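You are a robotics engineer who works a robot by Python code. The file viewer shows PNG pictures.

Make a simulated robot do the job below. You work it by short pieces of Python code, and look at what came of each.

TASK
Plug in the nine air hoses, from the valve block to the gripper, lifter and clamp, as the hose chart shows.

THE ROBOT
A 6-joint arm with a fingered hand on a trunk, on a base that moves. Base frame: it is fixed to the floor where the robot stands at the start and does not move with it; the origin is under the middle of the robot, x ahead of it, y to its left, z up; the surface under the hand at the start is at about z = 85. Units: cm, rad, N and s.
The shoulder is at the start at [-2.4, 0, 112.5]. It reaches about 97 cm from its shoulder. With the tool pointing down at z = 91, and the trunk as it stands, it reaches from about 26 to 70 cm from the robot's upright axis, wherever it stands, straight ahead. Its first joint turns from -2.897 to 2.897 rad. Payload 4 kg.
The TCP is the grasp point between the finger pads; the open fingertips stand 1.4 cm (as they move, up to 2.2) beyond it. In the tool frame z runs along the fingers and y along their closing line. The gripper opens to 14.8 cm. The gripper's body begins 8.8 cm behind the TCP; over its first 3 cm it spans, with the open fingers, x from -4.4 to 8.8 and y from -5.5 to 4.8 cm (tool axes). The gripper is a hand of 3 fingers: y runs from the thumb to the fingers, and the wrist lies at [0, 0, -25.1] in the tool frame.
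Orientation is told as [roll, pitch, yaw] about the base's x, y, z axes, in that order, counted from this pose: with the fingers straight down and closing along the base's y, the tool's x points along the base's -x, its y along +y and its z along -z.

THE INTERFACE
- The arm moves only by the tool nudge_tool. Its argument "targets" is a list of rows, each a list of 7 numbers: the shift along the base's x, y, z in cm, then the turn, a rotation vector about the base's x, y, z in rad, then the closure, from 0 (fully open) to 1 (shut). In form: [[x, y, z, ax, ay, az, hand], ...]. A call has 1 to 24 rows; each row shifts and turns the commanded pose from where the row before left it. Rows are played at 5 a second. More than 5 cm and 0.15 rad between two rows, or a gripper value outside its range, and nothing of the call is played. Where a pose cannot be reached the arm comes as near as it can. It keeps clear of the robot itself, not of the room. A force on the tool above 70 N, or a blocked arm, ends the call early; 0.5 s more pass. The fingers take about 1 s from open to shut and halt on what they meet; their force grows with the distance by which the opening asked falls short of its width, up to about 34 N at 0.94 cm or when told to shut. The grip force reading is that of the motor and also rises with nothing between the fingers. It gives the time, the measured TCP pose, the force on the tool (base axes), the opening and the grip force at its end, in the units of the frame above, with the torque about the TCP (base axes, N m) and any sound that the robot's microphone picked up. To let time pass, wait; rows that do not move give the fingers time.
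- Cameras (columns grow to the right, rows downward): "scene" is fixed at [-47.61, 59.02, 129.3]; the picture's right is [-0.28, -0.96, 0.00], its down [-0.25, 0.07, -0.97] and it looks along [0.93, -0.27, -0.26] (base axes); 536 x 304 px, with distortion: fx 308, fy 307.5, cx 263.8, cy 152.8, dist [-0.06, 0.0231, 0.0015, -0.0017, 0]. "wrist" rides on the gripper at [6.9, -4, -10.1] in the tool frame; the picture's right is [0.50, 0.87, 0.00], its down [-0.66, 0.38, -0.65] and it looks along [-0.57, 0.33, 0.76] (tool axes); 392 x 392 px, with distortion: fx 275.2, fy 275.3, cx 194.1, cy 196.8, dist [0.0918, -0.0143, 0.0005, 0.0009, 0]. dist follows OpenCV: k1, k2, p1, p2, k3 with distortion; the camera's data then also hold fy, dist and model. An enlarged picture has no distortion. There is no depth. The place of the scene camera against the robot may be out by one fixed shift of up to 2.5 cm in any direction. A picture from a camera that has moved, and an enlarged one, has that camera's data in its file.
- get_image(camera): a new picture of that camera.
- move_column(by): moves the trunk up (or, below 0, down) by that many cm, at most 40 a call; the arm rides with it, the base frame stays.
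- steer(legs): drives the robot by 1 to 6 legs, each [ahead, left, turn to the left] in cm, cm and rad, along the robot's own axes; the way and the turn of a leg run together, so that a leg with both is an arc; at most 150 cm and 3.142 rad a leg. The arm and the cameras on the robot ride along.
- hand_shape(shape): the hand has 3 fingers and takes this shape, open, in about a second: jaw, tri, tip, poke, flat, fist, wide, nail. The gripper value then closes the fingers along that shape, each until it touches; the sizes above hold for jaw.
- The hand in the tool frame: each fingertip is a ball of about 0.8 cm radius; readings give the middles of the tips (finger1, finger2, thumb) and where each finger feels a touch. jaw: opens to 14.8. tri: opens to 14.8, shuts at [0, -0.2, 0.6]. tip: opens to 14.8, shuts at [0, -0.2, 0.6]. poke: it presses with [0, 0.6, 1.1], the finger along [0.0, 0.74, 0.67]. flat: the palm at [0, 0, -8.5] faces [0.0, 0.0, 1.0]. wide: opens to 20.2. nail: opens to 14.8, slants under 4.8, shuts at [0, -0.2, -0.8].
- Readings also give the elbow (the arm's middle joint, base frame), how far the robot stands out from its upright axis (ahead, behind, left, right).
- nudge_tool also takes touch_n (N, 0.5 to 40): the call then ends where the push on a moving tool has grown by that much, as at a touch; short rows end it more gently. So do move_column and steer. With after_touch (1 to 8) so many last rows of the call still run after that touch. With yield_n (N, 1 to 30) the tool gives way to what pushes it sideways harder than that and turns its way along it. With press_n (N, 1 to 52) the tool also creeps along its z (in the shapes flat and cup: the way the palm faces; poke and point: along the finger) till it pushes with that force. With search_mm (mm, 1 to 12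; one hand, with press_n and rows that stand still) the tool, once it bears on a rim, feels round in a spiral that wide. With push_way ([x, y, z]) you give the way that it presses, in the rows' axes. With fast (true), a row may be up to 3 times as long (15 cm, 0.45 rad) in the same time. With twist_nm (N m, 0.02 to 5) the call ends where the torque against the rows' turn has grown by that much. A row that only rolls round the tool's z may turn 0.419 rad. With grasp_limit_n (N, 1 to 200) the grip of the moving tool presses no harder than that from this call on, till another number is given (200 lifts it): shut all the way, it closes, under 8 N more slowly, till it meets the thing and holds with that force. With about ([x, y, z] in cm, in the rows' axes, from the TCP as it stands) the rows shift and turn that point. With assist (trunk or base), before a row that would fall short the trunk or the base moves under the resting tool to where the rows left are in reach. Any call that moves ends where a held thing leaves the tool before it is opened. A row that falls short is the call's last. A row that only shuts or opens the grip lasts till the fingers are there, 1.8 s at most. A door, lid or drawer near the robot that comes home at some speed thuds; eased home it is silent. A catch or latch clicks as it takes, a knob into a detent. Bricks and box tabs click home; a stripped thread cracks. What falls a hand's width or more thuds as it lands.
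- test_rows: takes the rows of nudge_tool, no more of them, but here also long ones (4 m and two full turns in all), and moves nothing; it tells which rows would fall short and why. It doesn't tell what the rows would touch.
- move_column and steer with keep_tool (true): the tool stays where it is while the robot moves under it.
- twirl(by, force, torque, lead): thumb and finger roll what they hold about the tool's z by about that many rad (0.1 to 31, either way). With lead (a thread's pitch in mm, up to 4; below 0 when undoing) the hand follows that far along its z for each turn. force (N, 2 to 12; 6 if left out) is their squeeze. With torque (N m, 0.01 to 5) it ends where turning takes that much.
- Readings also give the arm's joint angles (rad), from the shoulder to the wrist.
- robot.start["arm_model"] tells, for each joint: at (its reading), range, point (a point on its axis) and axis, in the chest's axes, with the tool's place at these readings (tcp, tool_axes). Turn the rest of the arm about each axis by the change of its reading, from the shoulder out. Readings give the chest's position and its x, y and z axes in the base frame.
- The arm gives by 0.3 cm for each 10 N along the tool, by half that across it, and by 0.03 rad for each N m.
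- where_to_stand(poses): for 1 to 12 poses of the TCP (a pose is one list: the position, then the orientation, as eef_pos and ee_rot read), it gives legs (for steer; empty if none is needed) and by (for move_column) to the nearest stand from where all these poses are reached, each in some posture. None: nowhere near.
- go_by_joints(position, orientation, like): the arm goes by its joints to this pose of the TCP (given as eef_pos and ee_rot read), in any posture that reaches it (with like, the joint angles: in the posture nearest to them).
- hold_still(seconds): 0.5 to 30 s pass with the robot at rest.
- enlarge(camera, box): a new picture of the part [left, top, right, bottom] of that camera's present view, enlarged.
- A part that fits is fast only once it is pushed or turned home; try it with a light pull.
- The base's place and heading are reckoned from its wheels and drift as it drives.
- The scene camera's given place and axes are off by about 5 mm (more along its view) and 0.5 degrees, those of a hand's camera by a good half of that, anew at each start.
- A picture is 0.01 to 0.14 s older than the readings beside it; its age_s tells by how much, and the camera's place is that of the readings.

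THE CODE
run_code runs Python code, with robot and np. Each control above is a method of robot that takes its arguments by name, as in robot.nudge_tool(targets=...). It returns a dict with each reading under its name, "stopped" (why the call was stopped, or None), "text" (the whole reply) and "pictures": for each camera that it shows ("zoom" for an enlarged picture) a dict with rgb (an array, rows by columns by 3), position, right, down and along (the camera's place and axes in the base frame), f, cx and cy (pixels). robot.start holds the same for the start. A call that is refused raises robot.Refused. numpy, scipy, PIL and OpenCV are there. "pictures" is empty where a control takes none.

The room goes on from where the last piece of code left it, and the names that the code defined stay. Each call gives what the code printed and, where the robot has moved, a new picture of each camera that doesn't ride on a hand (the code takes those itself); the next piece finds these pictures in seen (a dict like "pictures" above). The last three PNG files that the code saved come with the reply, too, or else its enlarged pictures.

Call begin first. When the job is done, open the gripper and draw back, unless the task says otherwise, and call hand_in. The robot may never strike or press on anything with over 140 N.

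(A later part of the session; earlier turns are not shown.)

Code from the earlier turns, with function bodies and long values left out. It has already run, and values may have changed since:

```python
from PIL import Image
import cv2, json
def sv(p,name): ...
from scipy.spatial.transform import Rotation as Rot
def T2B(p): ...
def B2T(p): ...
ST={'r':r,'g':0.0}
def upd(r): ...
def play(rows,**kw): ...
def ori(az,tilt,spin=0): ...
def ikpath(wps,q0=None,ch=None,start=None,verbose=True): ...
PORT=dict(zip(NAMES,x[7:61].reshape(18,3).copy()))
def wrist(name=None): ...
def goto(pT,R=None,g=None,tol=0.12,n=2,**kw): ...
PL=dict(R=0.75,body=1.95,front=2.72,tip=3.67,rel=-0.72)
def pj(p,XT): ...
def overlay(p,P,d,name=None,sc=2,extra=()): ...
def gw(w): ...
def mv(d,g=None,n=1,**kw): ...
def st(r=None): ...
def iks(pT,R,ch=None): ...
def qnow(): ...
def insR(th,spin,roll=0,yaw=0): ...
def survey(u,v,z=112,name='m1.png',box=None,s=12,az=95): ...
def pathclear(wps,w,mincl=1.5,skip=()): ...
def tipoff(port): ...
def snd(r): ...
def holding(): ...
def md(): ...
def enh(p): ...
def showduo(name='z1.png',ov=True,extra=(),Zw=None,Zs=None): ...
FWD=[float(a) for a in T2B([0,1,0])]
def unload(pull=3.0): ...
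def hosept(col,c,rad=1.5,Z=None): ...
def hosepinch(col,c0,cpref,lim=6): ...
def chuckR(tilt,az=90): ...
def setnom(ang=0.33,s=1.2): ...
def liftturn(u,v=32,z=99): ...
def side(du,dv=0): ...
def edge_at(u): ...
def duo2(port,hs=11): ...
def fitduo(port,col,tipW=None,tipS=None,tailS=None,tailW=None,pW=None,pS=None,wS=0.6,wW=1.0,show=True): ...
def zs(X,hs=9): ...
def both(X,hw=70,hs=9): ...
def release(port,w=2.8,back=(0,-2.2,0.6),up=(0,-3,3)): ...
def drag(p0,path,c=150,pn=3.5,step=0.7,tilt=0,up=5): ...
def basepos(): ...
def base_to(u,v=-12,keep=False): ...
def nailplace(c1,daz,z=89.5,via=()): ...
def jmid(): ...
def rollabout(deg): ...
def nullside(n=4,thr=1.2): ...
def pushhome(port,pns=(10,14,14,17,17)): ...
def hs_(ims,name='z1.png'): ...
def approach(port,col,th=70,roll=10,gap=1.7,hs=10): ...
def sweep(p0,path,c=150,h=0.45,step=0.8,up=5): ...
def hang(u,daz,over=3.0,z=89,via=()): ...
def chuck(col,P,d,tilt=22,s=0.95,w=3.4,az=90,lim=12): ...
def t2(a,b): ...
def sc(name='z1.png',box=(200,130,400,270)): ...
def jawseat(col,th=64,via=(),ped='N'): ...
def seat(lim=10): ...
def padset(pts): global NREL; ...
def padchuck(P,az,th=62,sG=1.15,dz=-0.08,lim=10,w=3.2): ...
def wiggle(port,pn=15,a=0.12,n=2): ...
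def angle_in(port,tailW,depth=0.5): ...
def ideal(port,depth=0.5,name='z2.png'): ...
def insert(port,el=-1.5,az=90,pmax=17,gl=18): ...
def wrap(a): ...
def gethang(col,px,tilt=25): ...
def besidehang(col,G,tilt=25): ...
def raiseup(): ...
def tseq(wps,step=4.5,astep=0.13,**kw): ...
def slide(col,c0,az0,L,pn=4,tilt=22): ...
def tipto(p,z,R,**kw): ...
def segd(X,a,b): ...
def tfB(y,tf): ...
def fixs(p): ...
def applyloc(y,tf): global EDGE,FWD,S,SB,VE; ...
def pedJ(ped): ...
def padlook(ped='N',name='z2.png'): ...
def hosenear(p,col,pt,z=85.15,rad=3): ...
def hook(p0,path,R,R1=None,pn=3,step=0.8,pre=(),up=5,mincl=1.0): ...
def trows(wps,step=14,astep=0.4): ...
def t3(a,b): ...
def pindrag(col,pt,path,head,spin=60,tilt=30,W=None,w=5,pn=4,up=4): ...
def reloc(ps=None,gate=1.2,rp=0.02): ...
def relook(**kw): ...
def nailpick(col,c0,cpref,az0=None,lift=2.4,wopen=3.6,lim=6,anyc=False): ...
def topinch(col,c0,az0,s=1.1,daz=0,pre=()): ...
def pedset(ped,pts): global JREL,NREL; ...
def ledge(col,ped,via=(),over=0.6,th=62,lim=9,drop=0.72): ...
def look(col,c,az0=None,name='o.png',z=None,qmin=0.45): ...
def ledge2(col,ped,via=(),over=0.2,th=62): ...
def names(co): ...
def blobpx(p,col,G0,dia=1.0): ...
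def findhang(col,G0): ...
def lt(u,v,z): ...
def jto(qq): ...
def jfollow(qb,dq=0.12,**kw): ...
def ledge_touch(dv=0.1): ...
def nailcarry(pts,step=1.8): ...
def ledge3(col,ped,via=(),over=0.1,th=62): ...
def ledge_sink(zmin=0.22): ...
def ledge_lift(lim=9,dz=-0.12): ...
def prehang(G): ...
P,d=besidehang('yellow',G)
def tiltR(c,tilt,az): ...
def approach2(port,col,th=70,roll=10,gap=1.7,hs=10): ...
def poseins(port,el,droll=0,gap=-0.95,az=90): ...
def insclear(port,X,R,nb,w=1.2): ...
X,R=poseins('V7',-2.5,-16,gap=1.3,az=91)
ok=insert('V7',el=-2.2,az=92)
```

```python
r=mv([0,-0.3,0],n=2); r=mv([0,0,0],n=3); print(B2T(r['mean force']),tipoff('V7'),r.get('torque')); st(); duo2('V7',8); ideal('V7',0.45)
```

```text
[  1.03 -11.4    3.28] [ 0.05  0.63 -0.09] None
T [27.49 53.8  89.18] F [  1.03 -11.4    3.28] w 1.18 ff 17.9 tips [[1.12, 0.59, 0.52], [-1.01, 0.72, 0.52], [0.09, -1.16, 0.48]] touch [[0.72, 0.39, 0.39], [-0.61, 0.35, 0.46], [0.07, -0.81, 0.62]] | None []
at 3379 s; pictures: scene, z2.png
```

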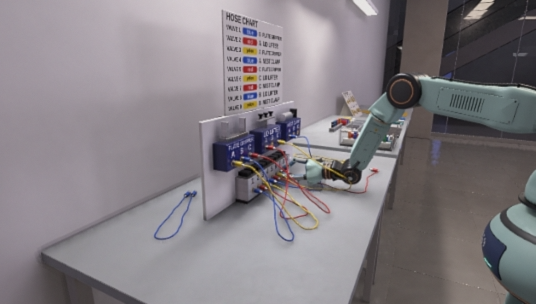

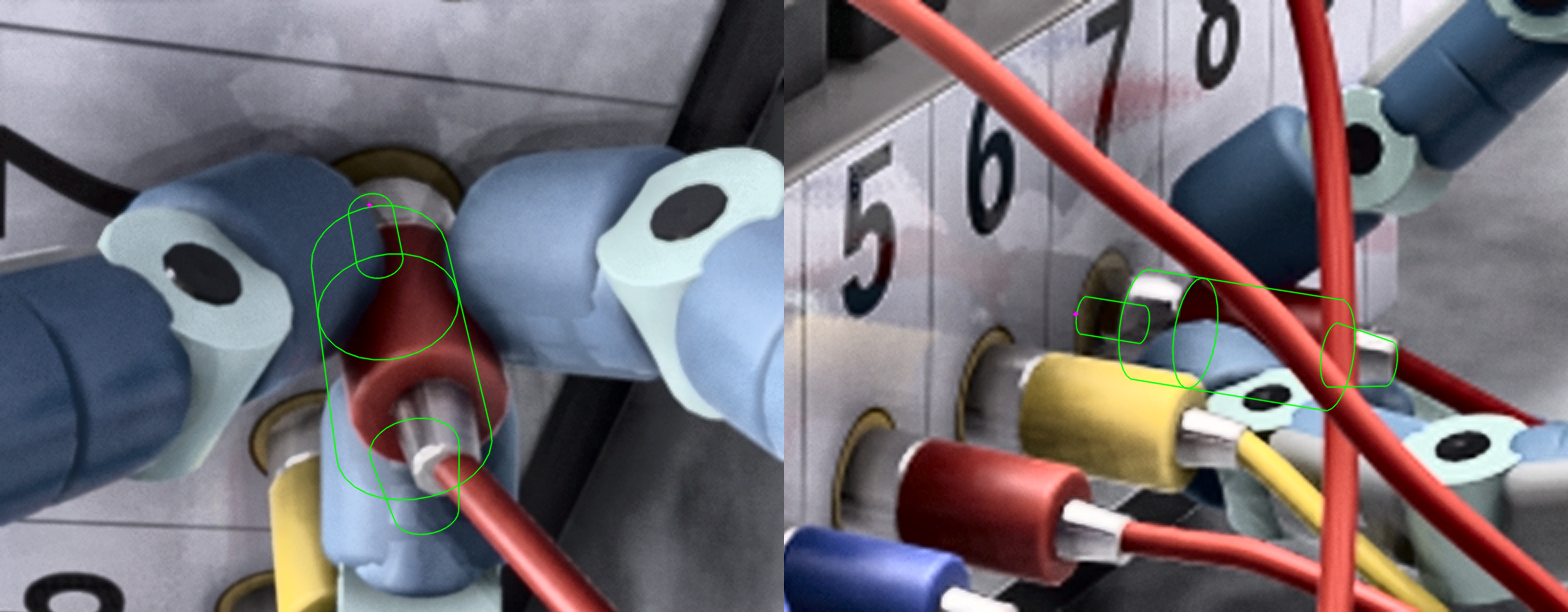

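```python
def ringov(port,others=(),depth=0.45,name='z2.png',rr=0.9):
    out=[]
    for key,off in (('Zw','offW'),('Zs','offS')):
        A=dict(ST[key]);A['position']=A['position']+ST[off];d=np.array([0,1.,0]);P=PORT[port]+d*(depth-PL['tip'])
        im=np.ascontiguousarray(overlay(enh(A),P,d,sc=2))
        for n_ in (port,)+tuple(others):
            pts=np.array([pj(A,PORT[n_]+rr*np.array([np.cos(a),0,np.sin(a)]))[0] for a in np.linspace(0,2*np.pi,24)])*2+0.5
            for p in pts: cv2.circle(im,(int(p[0]),int(p[1])),1,(0,255,255),-1)
        out.append(im[:612] if key=='Zw' else im[:,144:928])
    Image.fromarray(np.hstack(out)).save(name)
ringov('V7',('V6','V5'));print(PL)
```

```text
{'R': 0.73, 'body': 1.95, 'front': 2.72, 'tip': 3.67, 'rel': -0.78}
at 3379 s; pictures: z2.png
```

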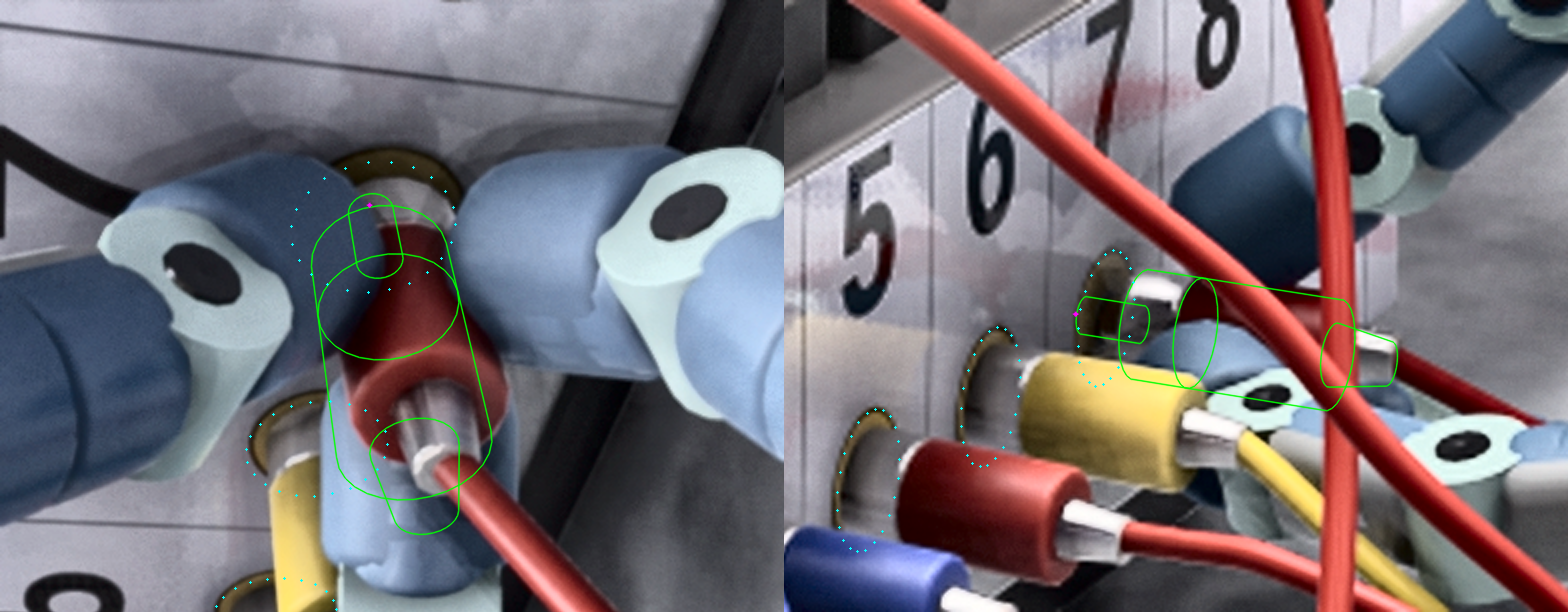

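```python
r=mv([0,-0.3,0],n=2);r=mv([0,0,0],n=3);print(B2T(r['mean force']),tipoff('V7'))
Rn=Rot.from_rotvec(T2B([0,0,1])*np.radians(-2)).as_matrix()
r=play([list(T2B([-0.11,0,0.03]))+list(T2B([0,0,1])*np.radians(-1))+[1.0]]*2+[[0,0,0,0,0,0,1.0]]*3);print(B2T(r['mean force']),tipoff('V7'));duo2('V7',8);ringov('V7',('V6','V5'))
```

```text
[ 0.95 -4.39  4.35] [ 0.03  0.59 -0.12]
[ 3.06 -7.44  2.63] [-0.02  0.75 -0.1 ]
at 3381 s; pictures: scene, z2.png
```

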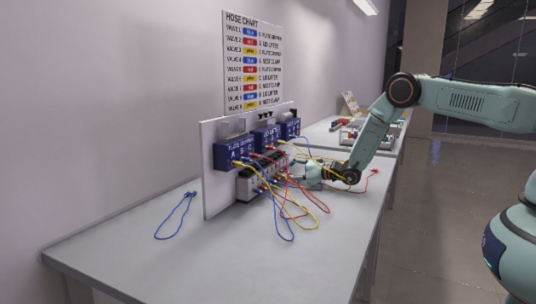

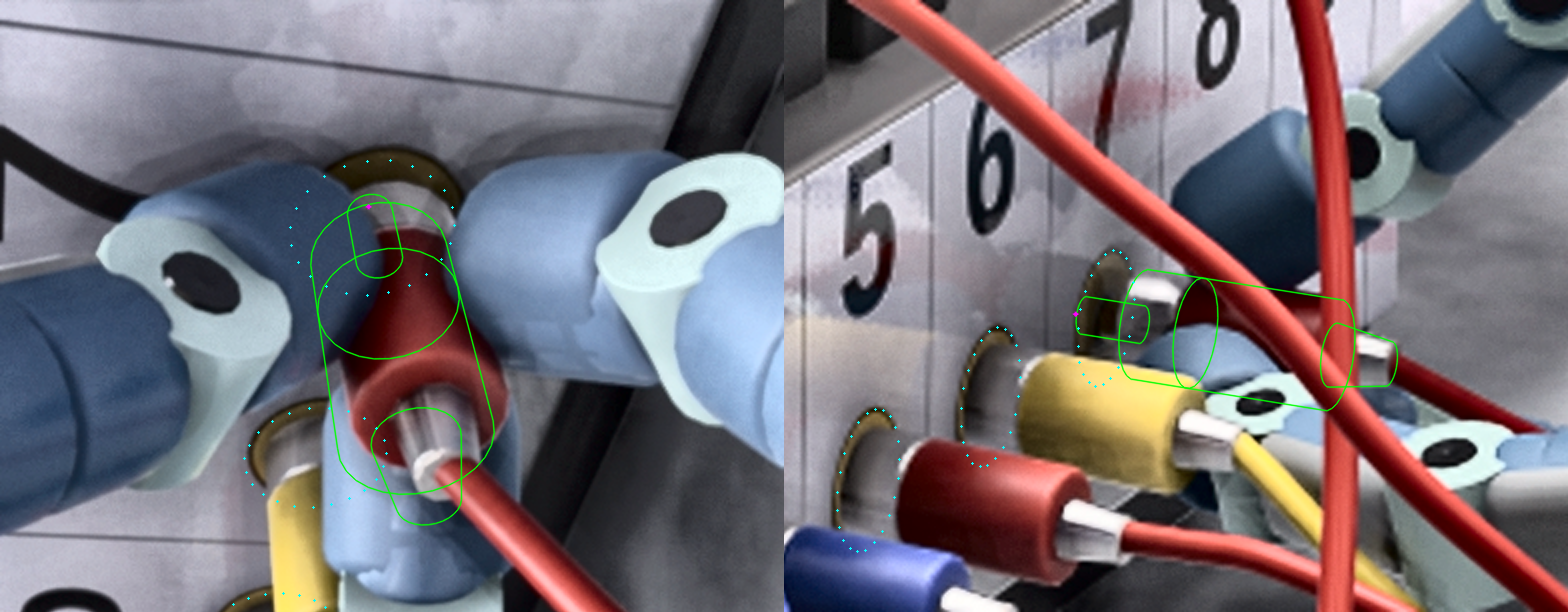

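```python
ok=False
for pn in (12,15,17):
    r=play([[0,0,0,0,0,0,1.0]]*8,press_n=pn,push_way=FWD,grasp_limit_n=20);print(pn,tipoff('V7'),'F',B2T(r['mean force']),'w',r['gripper_width'],snd(r),r['stopped'],r['touch'])
    if any('snap' in s for s in snd(r)): ok=True;break
    if not holding(): break
print(ok);duo2('V7',8);ringov('V7',('V6','V5'),depth=0.95 if ok else 0.5)
```

```text
12 [-0.02  0.81 -0.08] F [  2.72 -10.59   2.53] w 1.24 [] None [[0.66, 0.36, 0.4], [-0.57, 0.35, 0.49], [0.04, -0.8, 0.53]]
15 [ 0.11  0.75 -0.08] F [  2.92 -14.26   2.47] w 1.23 [] None [[0.73, 0.37, 0.36], [-0.48, 0.38, 0.43], [0.0, -0.84, 0.51]]
17 [-0.1   0.73 -0.16] F [  2.53 -16.23   2.64] w 1.24 [] None [[0.58, 0.4, 0.4], [-0.44, 0.45, 0.48], [-0.02, -0.86, 0.51]]
False
at 3387 s; pictures: scene, z2.png
```

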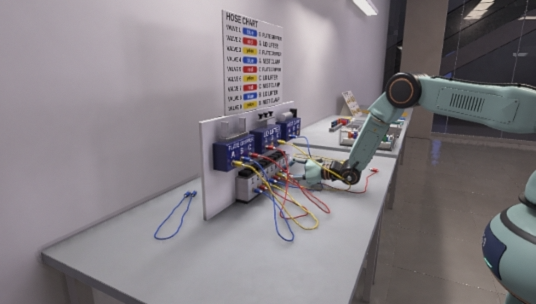

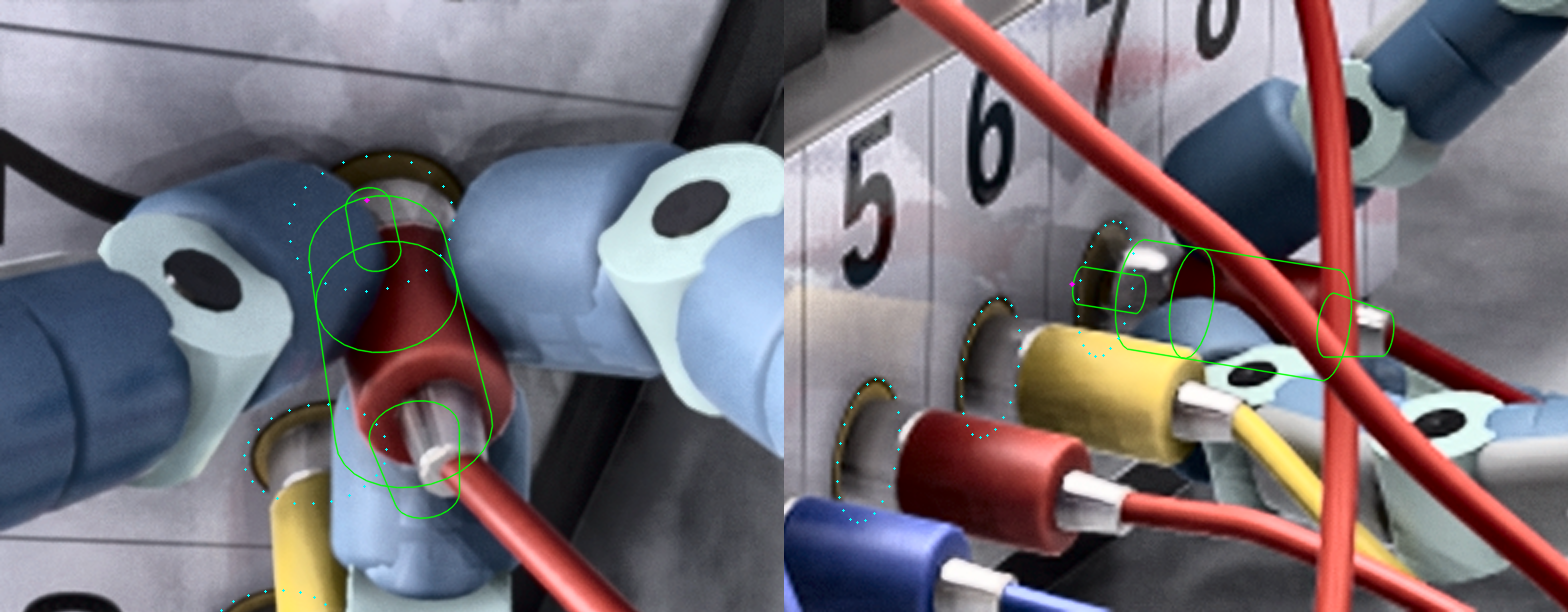

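```python
r=mv([0,-0.7,0],n=3);r=mv([0,0,0],n=3);print(B2T(r['mean force']),tipoff('V7'));st()
for dr in (0,-10,-20,-26,-32,-40):
    X,R=poseins('V7',-2,dr,gap=-1.1,az=90.5);print(dr,'tilt %.1f'%np.degrees(np.arccos(-B2T(R[:,2])[2])),insclear('V7',X,R,['V6']),iks(X,R)[:1])
```

```text
[ 3.68 -0.64  2.64] [ 0.05  0.77 -0.08]
T [27.38 53.93 89.19] F [ 3.68 -0.64  2.64] w 1.24 ff 19.5 tips [[1.12, 0.59, 0.52], [-0.9, 0.72, 0.47], [0.09, -1.16, 0.48]] touch [[0.7, 0.26, 0.4], [-0.52, 0.32, 0.49], [-0.08, -0.83, 0.6]] | None []
0 tilt 81.8 table 0.41 pip | V6 -0.47 dip [array([0.46, 1.26, 0.  , 1.38, 2.59, 1.06, 0.57])]
-10 tilt 81.5 table 1.01 pip | V6 -0.20 dip [array([0.45, 1.26, 0.  , 1.39, 2.62, 1.05, 0.38])]
-20 tilt 81.4 table 1.43 pip | V6 0.18 dip [array([0.45, 1.25, 0.  , 1.4 , 2.65, 1.05, 0.19])]
-26 tilt 81.5 table 1.05 pip | V6 0.43 dip [array([0.44, 1.25, 0.  , 1.41, 2.67, 1.05, 0.08])]
-32 tilt 81.6 table 0.70 pip | V6 0.69 dip [array([ 0.44,  1.25,  0.  ,  1.41,  2.69,  1.05, -0.04])]
-40 tilt 81.8 table 0.28 pip | V6 1.04 dip [array([ 0.43,  1.25,  0.  ,  1.42,  2.72,  1.05, -0.19])]
at 3388 s; pictures: scene
```

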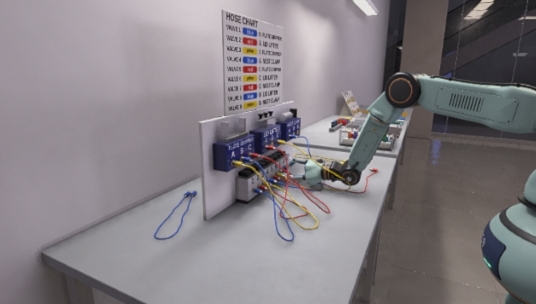

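```python
r=mv([0.1,-1.6,0.05],n=6);r=mv([0,0,0],n=2);print(B2T(r['mean force']),tipoff('V7'));st()
X,R=poseins('V7',-1.5,-28,gap=1.2,az=90.5);pathclear([(X,R)],1.2,mincl=0.8);r=goto(X,R,step=0.5,astep=0.06,touch_n=5);mv([0,0,0],n=2);st();duo2('V7',10);showduo('z2.png',ov=False)
```

```text
[ 0.46 -0.38 -0.31] [-0.07 -0.8  -0.29]
T [27.25 52.36 88.99] F [ 0.46 -0.38 -0.31] w 1.13 ff 13.7 tips [[1.12, 0.59, 0.52], [-0.9, 0.72, 0.47], [0.05, -1.32, 0.64]] touch [[0.69, 0.3, 0.43], [-0.49, 0.48, 0.48], [0.02, -0.83, 0.6]] | None []
T [27.26 51.96 89.29] F [-0.21 -0.19 -0.36] w 1.13 ff 14.3 tips [[1.12, 0.59, 0.52], [-0.9, 0.72, 0.47], [0.05, -1.32, 0.64]] touch [[0.64, 0.28, 0.48], [-0.46, 0.36, 0.52], [-0.08, -0.76, 0.55]] | None []
at 3394 s; pictures: scene, z2.png
```

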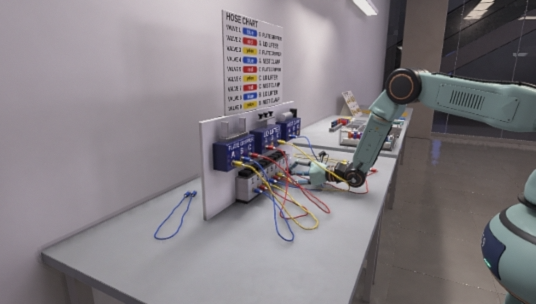

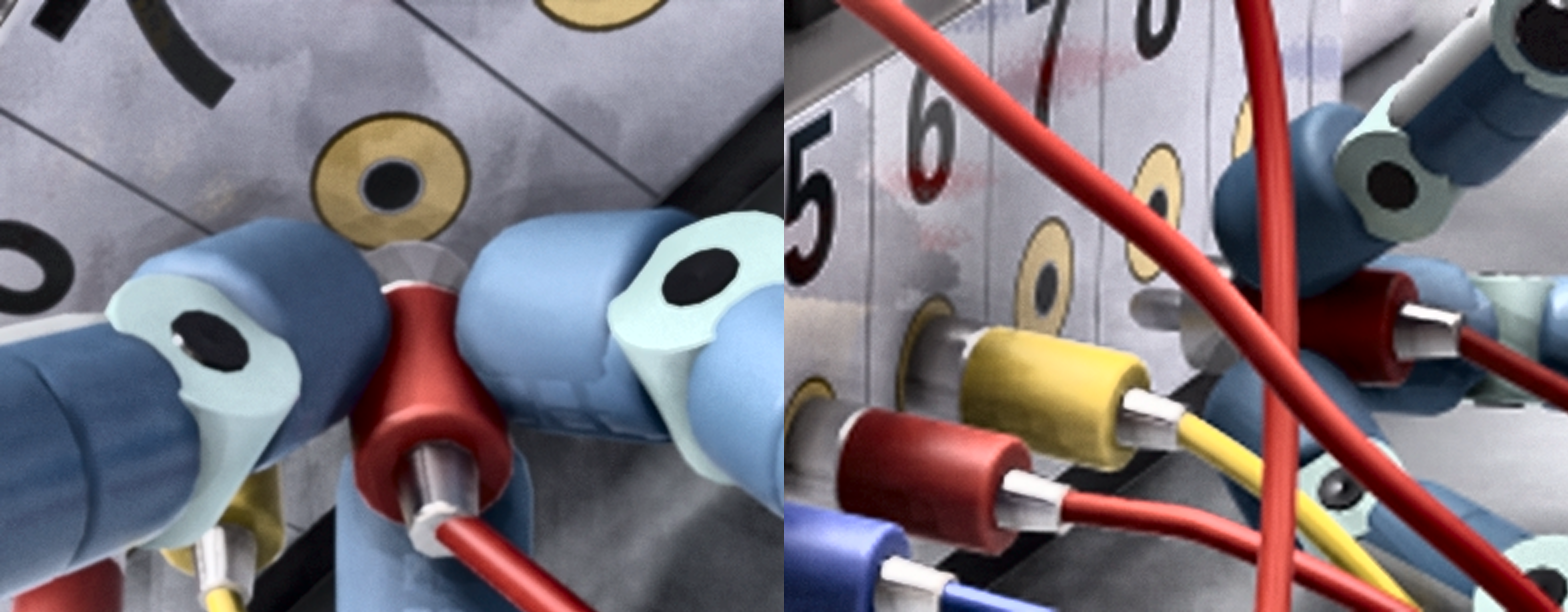

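```python
fitduo('V7','red',tipS=(1129,306),tailS=(1461,335),tailW=(442,532),pW=(391,186),pS=(1046,287),wS=0.0,wW=0.8)
```

```text
tip-port [-0.09 -1.26 -0.05] az 92.5 el -2.8 res [ 1.04  0.38  1.2   0.32 -1.44  0.43] offW [-0.03  0.05  0.13] s [1.07 1.06 1.4 ] dist [1.21 1.08 1.42] tool d [-0.03 -0.1   0.99]
at 3394 s; pictures: z2.png
```

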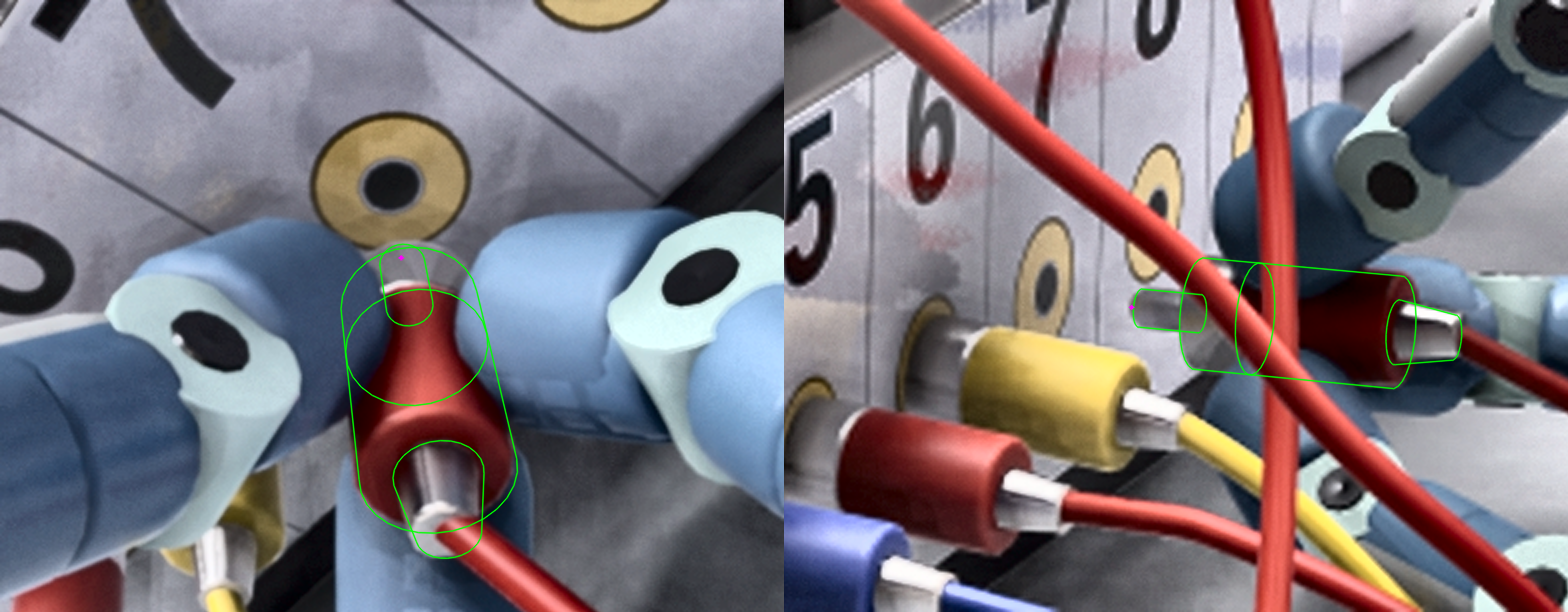

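```python
ok=insert('V7',el=-1.0,az=90.5);print(ok);st()
```

```text
tip-port [ 0.03 -0.32  0.14] [-0.01  1.   -0.02]
contact [-0.04  0.25 -0.05] F [ 0.46 -5.45 -0.46] []
10 [0.04 0.48 0.1 ] F [ 0.42 -8.36 -0.33] w 1.16 [] None
14 [-0.15  1.03 -0.11] F [ -0.02 -10.52   0.72] w 1.19 ['heard: snap'] None
True
T [27.09 54.25 89.13] F [ -0.02 -10.52   0.72] w 1.19 ff 17.4 tips [[1.12, 0.59, 0.52], [-0.9, 0.72, 0.47], [0.0, -1.24, 0.43]] touch [[0.68, 0.39, 0.35], [-0.6, 0.33, 0.51], [0.02, -0.84, 0.62]] | None ['heard: snap']
at 3405 s; pictures: scene, z1.png
```

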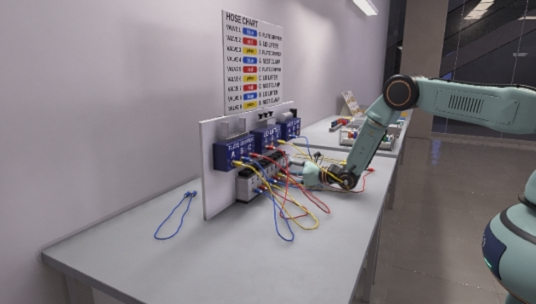

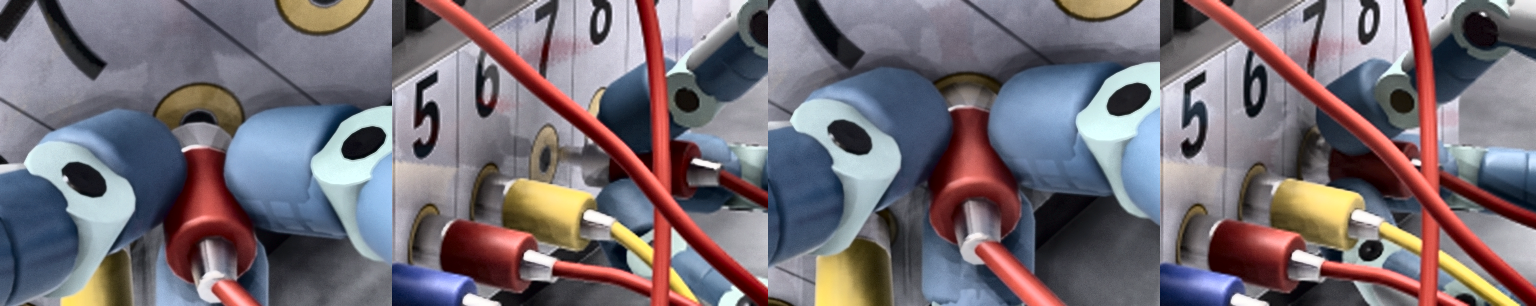

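```python
release('V7',w=2.4,back=(0.1,-2.8,0.3),up=(0.4,-4,1.6));st()
wps=[(np.array([28.5,40,92.5]),insR(74,240,10)),(np.array([29.5,28,94.]),insR(68,240,15)),(np.array([30,24,104.]),insR(60,240,10))];print(ikpath(wps,verbose=False));r=tseq(wps,step=1.2,astep=0.06,settle=1,touch_n=8);st();sc('s1.png',[240,120,420,260])
```

```text
pull [1.93 6.34 1.13] [-0.12  0.91 -0.08]
T [27.1  53.98 89.06] F [-0.23 -0.19  0.4 ] w 2.37 ff 0.0 tips [[1.79, 1.02, 0.53], [-1.82, 1.03, 0.59], [0.0, -2.03, 0.52]] touch None | None []
T [27.66 47.24 91.19] F [-0.56  0.06 -0.3 ] w 2.37 ff 0.0 tips [[1.79, 1.02, 0.53], [-1.82, 1.03, 0.59], [0.0, -2.03, 0.52]] touch None | None []
(array([0.9 , 0.46, 0.  , 2.33, 1.99, 0.95, 0.56]), np.float64(0.21151714356203843), np.float64(5.080273742484161e-05), np.float64(0.946441784537081))
T [ 30.14  23.81 103.99] F [ 0.47 -0.9  -0.4 ] w 2.37 ff 0.2 tips [[1.79, 1.02, 0.53], [-1.82, 1.03, 0.59], [0.0, -2.03, 0.52]] touch None | None []
at 3428 s; pictures: scene, z2.png, s1.png
```

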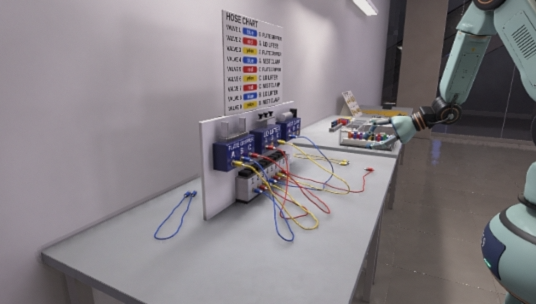

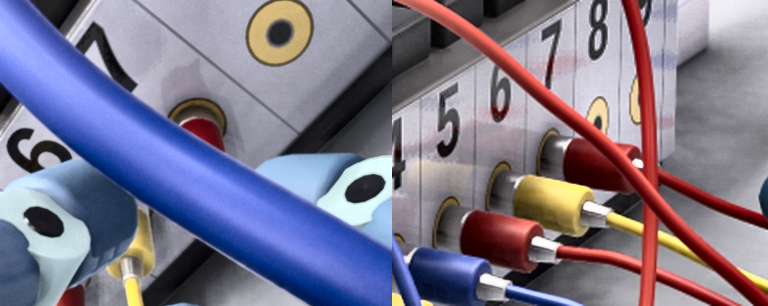

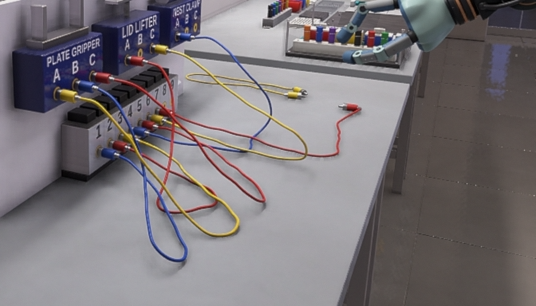

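```python
base_to(12,-19);survey(48,20,z=108,box=(20,75,10,50),az=80)
```

```text
base [ 11.81 -19.1 ] 0.921 None
blue []
red [(57.32, 26.38)]
yellow [(60.13, 39.34), (64.24, 39.09)]
at 3433 s; pictures: scene, m1.png
```

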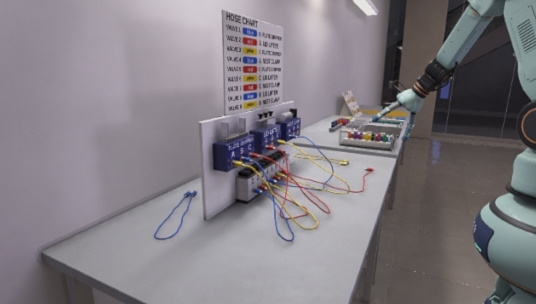

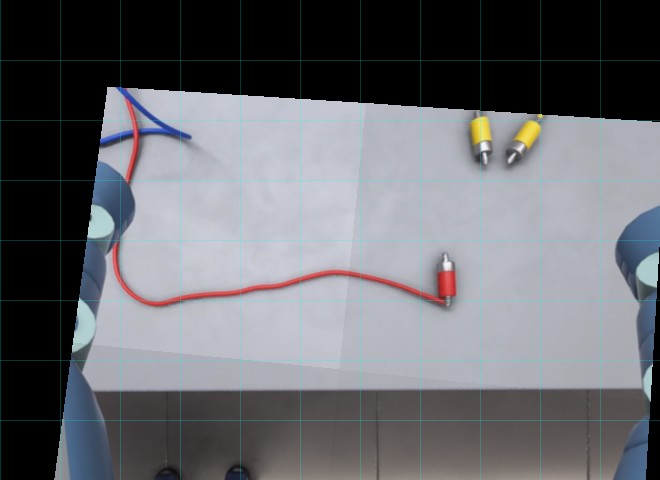

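```python
wps=[(np.array([55,25,100.]),ori(30,0,180)),(np.array([57,26,97.]),ori(4,0,180))];print(ikpath(wps));pathclear(wps,8);r=tseq(wps,settle=0)
P,az,c=nailpick('red',(57.3,26.4),3,az0=93);print(P,az,c)
hang(37,200,via=[(53,24),(48,23),(42,23)])
upd(robot.hold_still(seconds=6));sv(wrist(),'w.png');G=findhang('red',[35,14.5,65])
```

```text
q [0.81 0.79 0.   1.26 0.06 1.04 2.34] margin 0.52 err 0.000 minq6 0.47 elbow [ 32.25   2.8  139.16] wrist [ 55.01  25.   125.07]
  q [0.82 0.89 0.   1.16 0.06 1.05 2.78] margin 0.22 err 0.000 minq6 0.47 elbow [ 34.01   3.97 136.04] wrist [ 57.01  26.   122.07]
(array([0.82, 0.89, 0.  , 1.16, 0.06, 1.05, 2.78]), np.float64(0.22033796351750068), np.float64(7.889618785181461e-05), np.float64(0.4662821274943864))
plug red [57.38 25.37 85.68] az 92.2 q 0.77
STOPPED stopped in row 8: the force on the tool changed by as much as was asked; the commanded pose now lies on the row's line, as far along as the tool got
touch z [85.81 85.85 85.76] None
T [57.8  26.66 87.1 ] F [-0.31 -0.25 -1.4 ] w 1.65 ff 4.0 tips [[1.41, 0.59, -0.8], [-1.48, 0.81, -0.86], [-0.04, -1.61, -0.9]] touch [[0.81, 0.57, -0.74], [-1.11, 0.4, -0.76], [-0.49, -1.21, -0.8]] | None []
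[57.38 25.37 85.68] 92.17411805529309 2.1741180552930928
G [33.65 15.01 64.15] [array([-0.4, -0.3]), array([-0.4, -0.1])]
at 3470 s; pictures: scene, z1.png, z2.png, w.png
```

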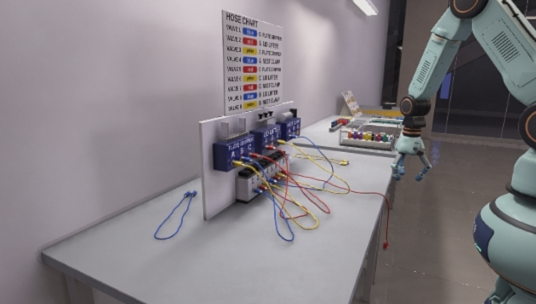

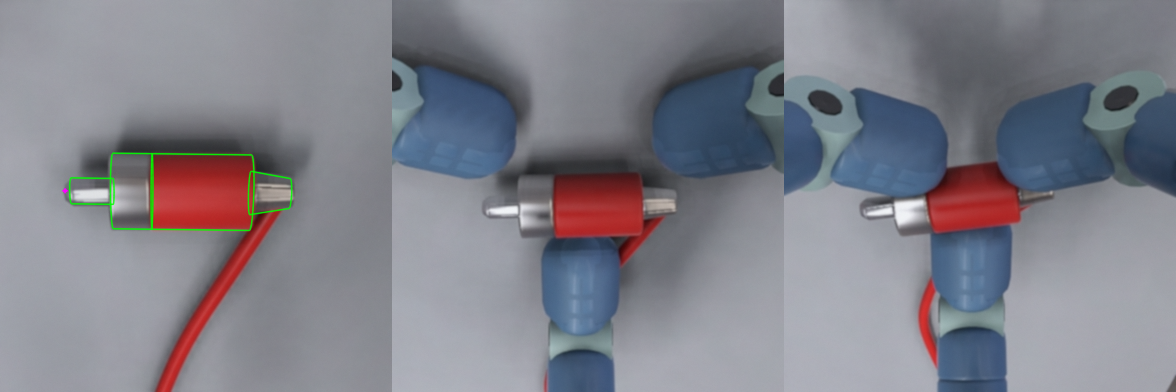

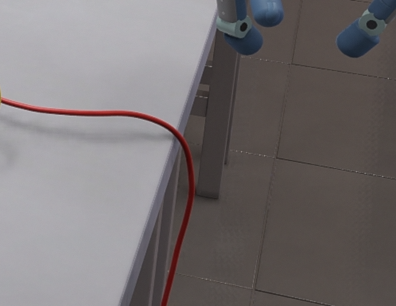

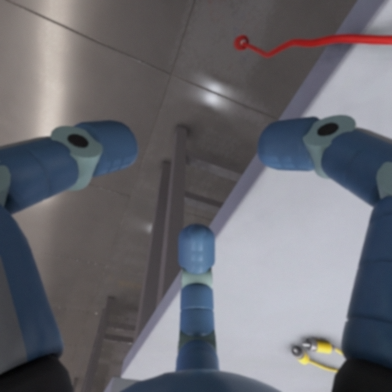

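```python
prehang(G);P,d=besidehang('red',G);print(P,d,qnow())
```

```text
base [  7.37 -20.09] 0.925 None
(array([ 1.  ,  0.53,  0.  ,  2.43,  1.85,  0.43, -2.77]), np.float64(0.13133522036562129), np.float64(7.183907493456038e-05), np.float64(0.27417644080232545)) 117.19
T [33.68  7.96 65.11] F [ 0.21  0.01 -0.02] w 6.07 ff 0.1 tips [[3.19, 1.87, 0.63], [-3.34, 1.87, 0.61], [0.0, -3.78, 0.69]] touch None | None []
fit3 [31.87 14.67 64.24] az 204 el -16 [np.float32(-1.0), np.float32(0.84)]
Traceback (most recent call last):
  File "code409", line 1, in <module>
    prehang(G);P,d=besidehang('red',G);print(P,d,qnow())
                   ~~~~~~~~~~^^^^^^^^^
  File "code166", line 10, in besidehang
    if min(qs)<0.6: raise Exception('poor fit')
                    ^^^^^^^^^^^^^^^^^^^^^^^^^^^
Exception: poor fit
at 3483 s; pictures: scene, z3.png
```

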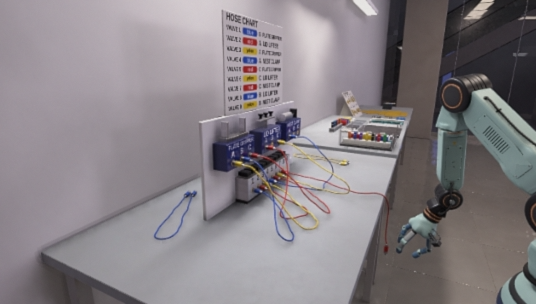

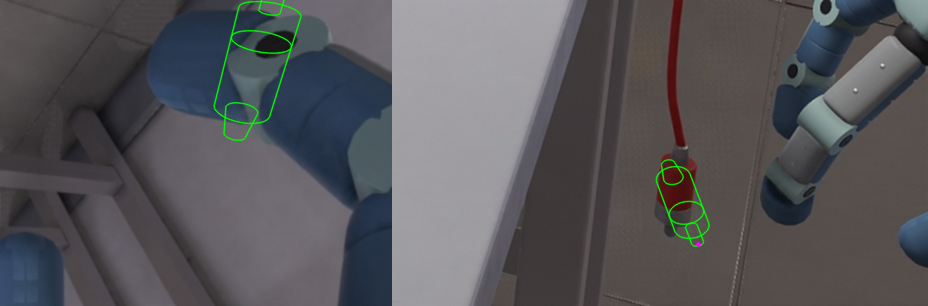

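```python
r=tseq([(G+[-4,-7.5,1.5],chuckR(25))],step=1.5,settle=3);sv(wrist(),'w.png');G=findhang('red',G+[-3,0,0.5])
```

```text
G [31.03 14.49 64.39] [array([-0.2, -1. ]), array([-0.1, -0.4])]
at 3487 s; pictures: scene, w.png
```

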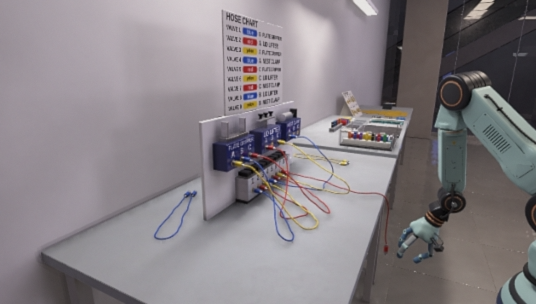

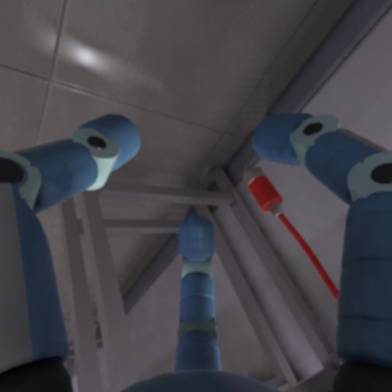

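```python
P,d=besidehang('red',G);print(P,d,qnow())
```

```text
T [30.85  7.36 65.52] F [ 0.21 -0.11  0.32] w 6.07 ff 0.1 tips [[3.19, 1.87, 0.63], [-3.34, 1.87, 0.61], [0.0, -3.78, 0.69]] touch None | None []
fit3 [30.96 14.54 65.63] az 244 el -87 [np.float32(0.93), np.float32(0.92)]
[30.96 14.54 65.63] [-0.03 -0.05 -1.  ] [ 0.9   0.41  0.    2.48  1.97  0.54 -2.76]
at 3491 s; pictures: scene, z3.png
```

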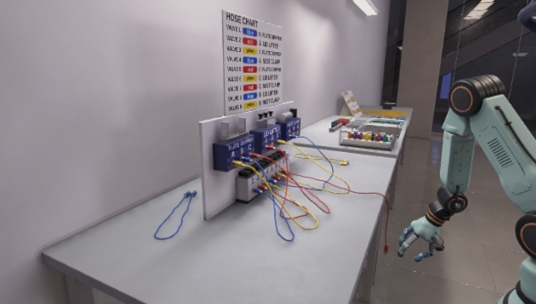

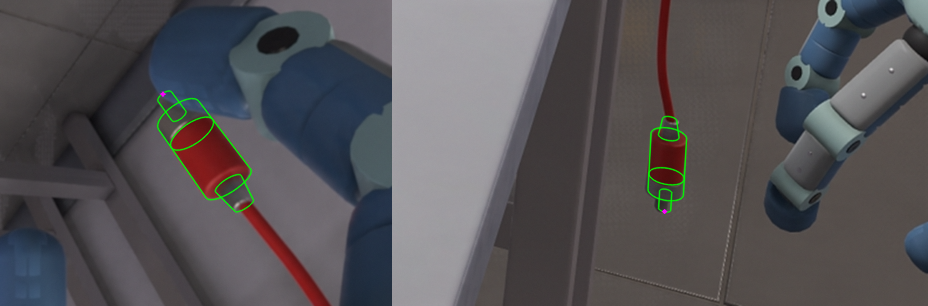

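```python
chuck('red',P,d,tilt=25,lim=10);raiseup();liftturn(40,28,102)
r=tseq([(np.array([46,38,102.]),insR(72,240,5))],step=2.5)
base_to(26,-10,keep=True);r=tseq([(np.array([47,41,101.]),insR(72,240,5))],step=2.5,settle=2);relook()
approach('NC','red',th=79,roll=3);print(qnow())
```

```text
fit3 [30.99 14.54 65.67] az 250 el -87 [np.float32(0.91), np.float32(0.89)]
at [ 0.   -0.01 -0.05] None
T [31.05 13.77 65.12] F [-0.74  0.43  0.3 ] w 1.14 ff 10.1 tips [[1.33, 0.71, 0.5], [-1.25, 0.73, 0.6], [0.0, -1.04, 0.49]] touch [[0.7, 0.49, 0.55], [-0.69, 0.5, 0.52], [-0.05, -0.54, 0.67]] | None []
T [31.04 12.22 87.56] F [-0.3   0.53 -0.7 ] w 1.19 ff 10.0 tips [[1.13, 0.75, 0.43], [-1.22, 0.7, 0.49], [0.0, -1.04, 0.49]] touch [[0.71, 0.58, 0.53], [-0.72, 0.64, 0.53], [0.07, -0.52, 0.68]] | None []
T [ 40.2   27.97 102.34] F [-0.29 -0.75 -0.4 ] w 1.18 ff 9.9 tips [[1.13, 0.75, 0.43], [-1.22, 0.7, 0.49], [0.0, -1.04, 0.49]] touch [[0.76, 0.57, 0.6], [-0.72, 0.63, 0.54], [0.02, -0.41, 0.66]] | None []
base [ 25.95 -10.28] 0.929 None
reloc ['NB'] of 1 shift [-0.14 -0.29 -0.01] rot deg 0.04 rms 0.00
NOT applied
(3.25, 'N', 'tip')
T [ 45.78  51.65 102.43] F [ 0.04  0.13 -0.47] w 1.09 ff 10.2 tips [[1.13, 0.82, 0.46], [-1.22, 0.7, 0.49], [0.0, -1.04, 0.49]] touch [[0.7, 0.66, 0.52], [-0.69, 0.69, 0.49], [0.01, -0.37, 0.63]] | None []
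[0.49 0.57 0.   2.02 2.58 1.03 0.34]
at 3524 s; pictures: scene, z1.png, z2.png
```

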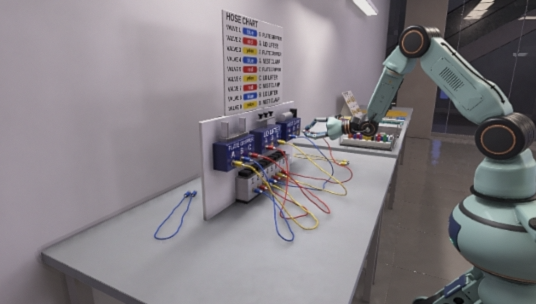

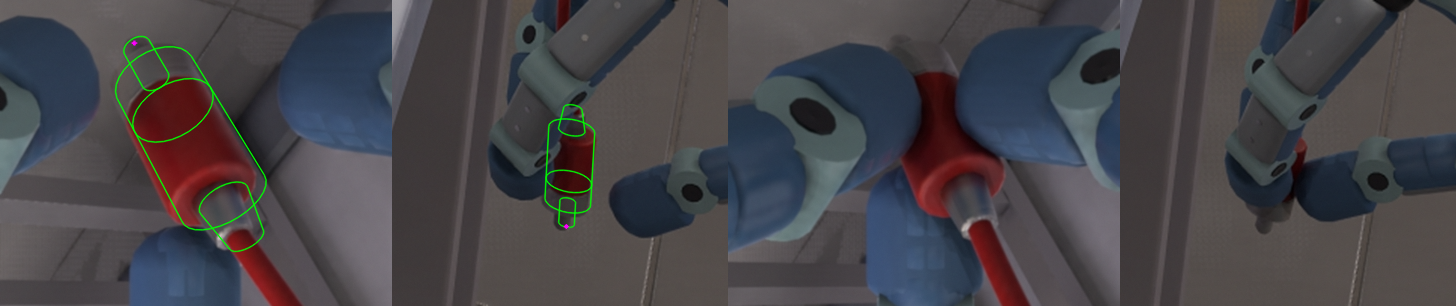

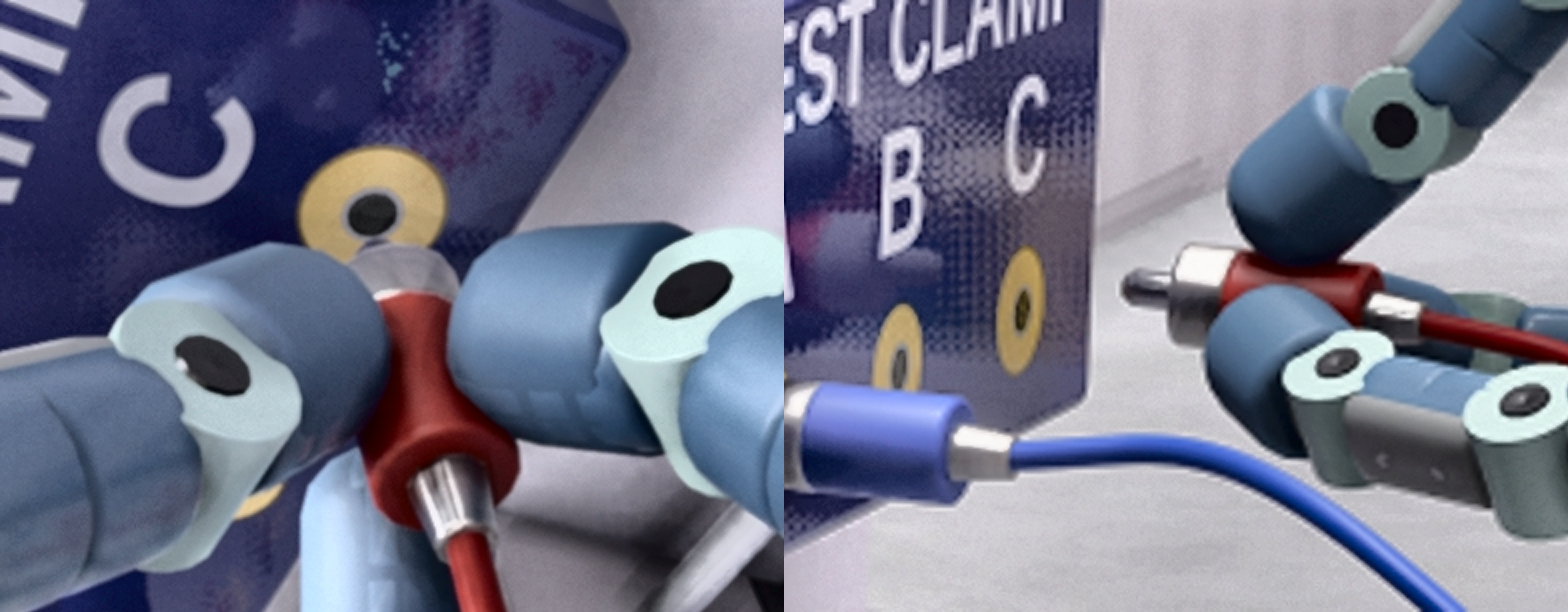

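```python
fitduo('NC','red',tipS=(1121,286),tailS=(1424,322),tailW=(466,541),tipW=(377,250),pW=(373,213),pS=(1022,311),wS=0.1,wW=0.6)
```

```text
tip-port [ 0.36 -1.4   0.42] az 89.5 el 1.5 res [-0.03  0.56  0.03  1.01  0.84  0.32 -1.83  0.16] offW [0.36 0.26 0.13] s [0.94 0.97 1.37] dist [1.09 1.31 1.53] tool d [ 0.01 -0.22  0.97]
at 3524 s; pictures: z2.png
```

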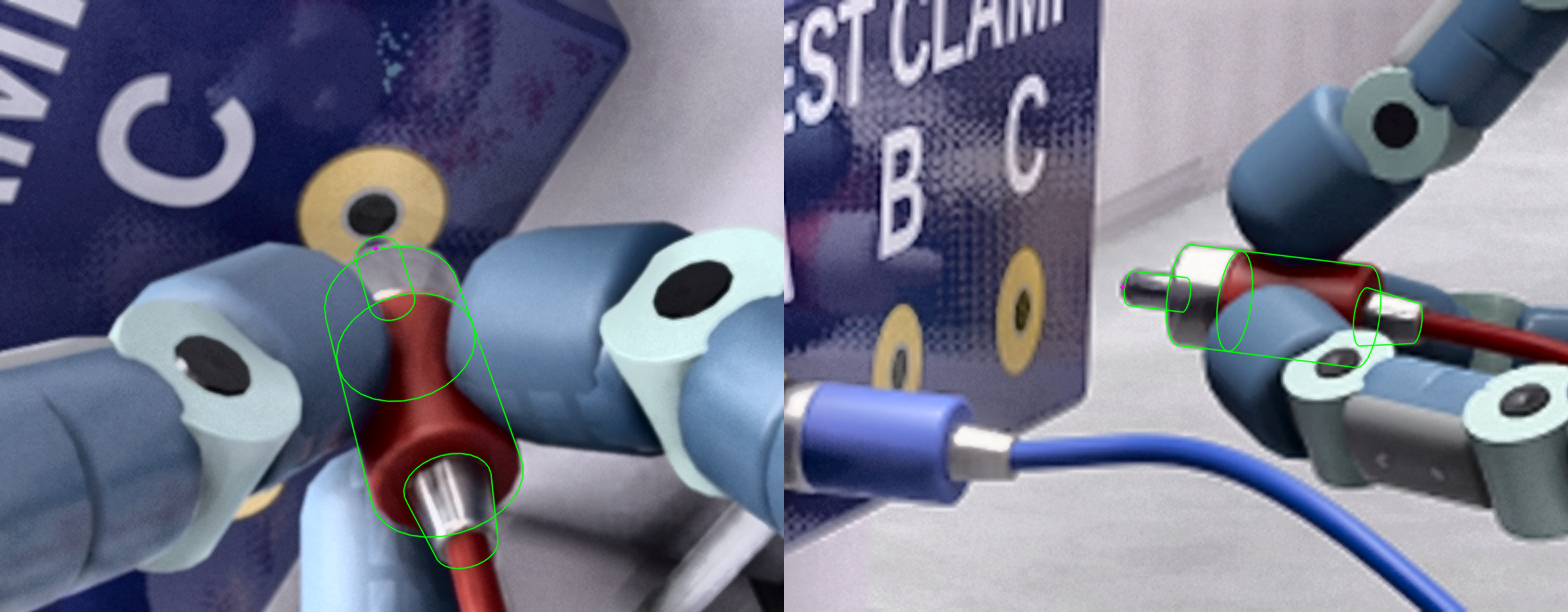

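```python
ok=insert('NC',el=0);print(ok)
if ok: release('NC',w=2.6);st()
```

```text
tip-port [ 0.01 -0.44 -0.15] [0. 1. 0.]
contact [ 0.    0.4  -0.03] F [-0.06 -5.21 -0.33] []
10 [-0.04  0.56 -0.08] F [-0.09 -7.91 -0.34] w 1.15 [] None
14 [ 0.05  0.99 -0.  ] F [-0.12 -9.79  1.11] w 1.2 ['heard: snap'] None
True
pull [-0.26  4.76  2.48] [-0.01  1.08 -0.19]
T [ 45.45  54.   101.92] F [-0.32 -1.03  0.2 ] w 2.56 ff 0.2 tips [[1.8, 1.01, 0.61], [-1.78, 1.1, 0.56], [-0.03, -2.14, 0.54]] touch None | None []
T [ 45.39  48.55 105.59] F [0.  0.  0.5] w 2.56 ff 0.1 tips [[1.8, 1.01, 0.61], [-1.78, 1.1, 0.56], [-0.03, -2.14, 0.54]] touch None | None []
at 3544 s; pictures: scene, z1.png, z2.png
```

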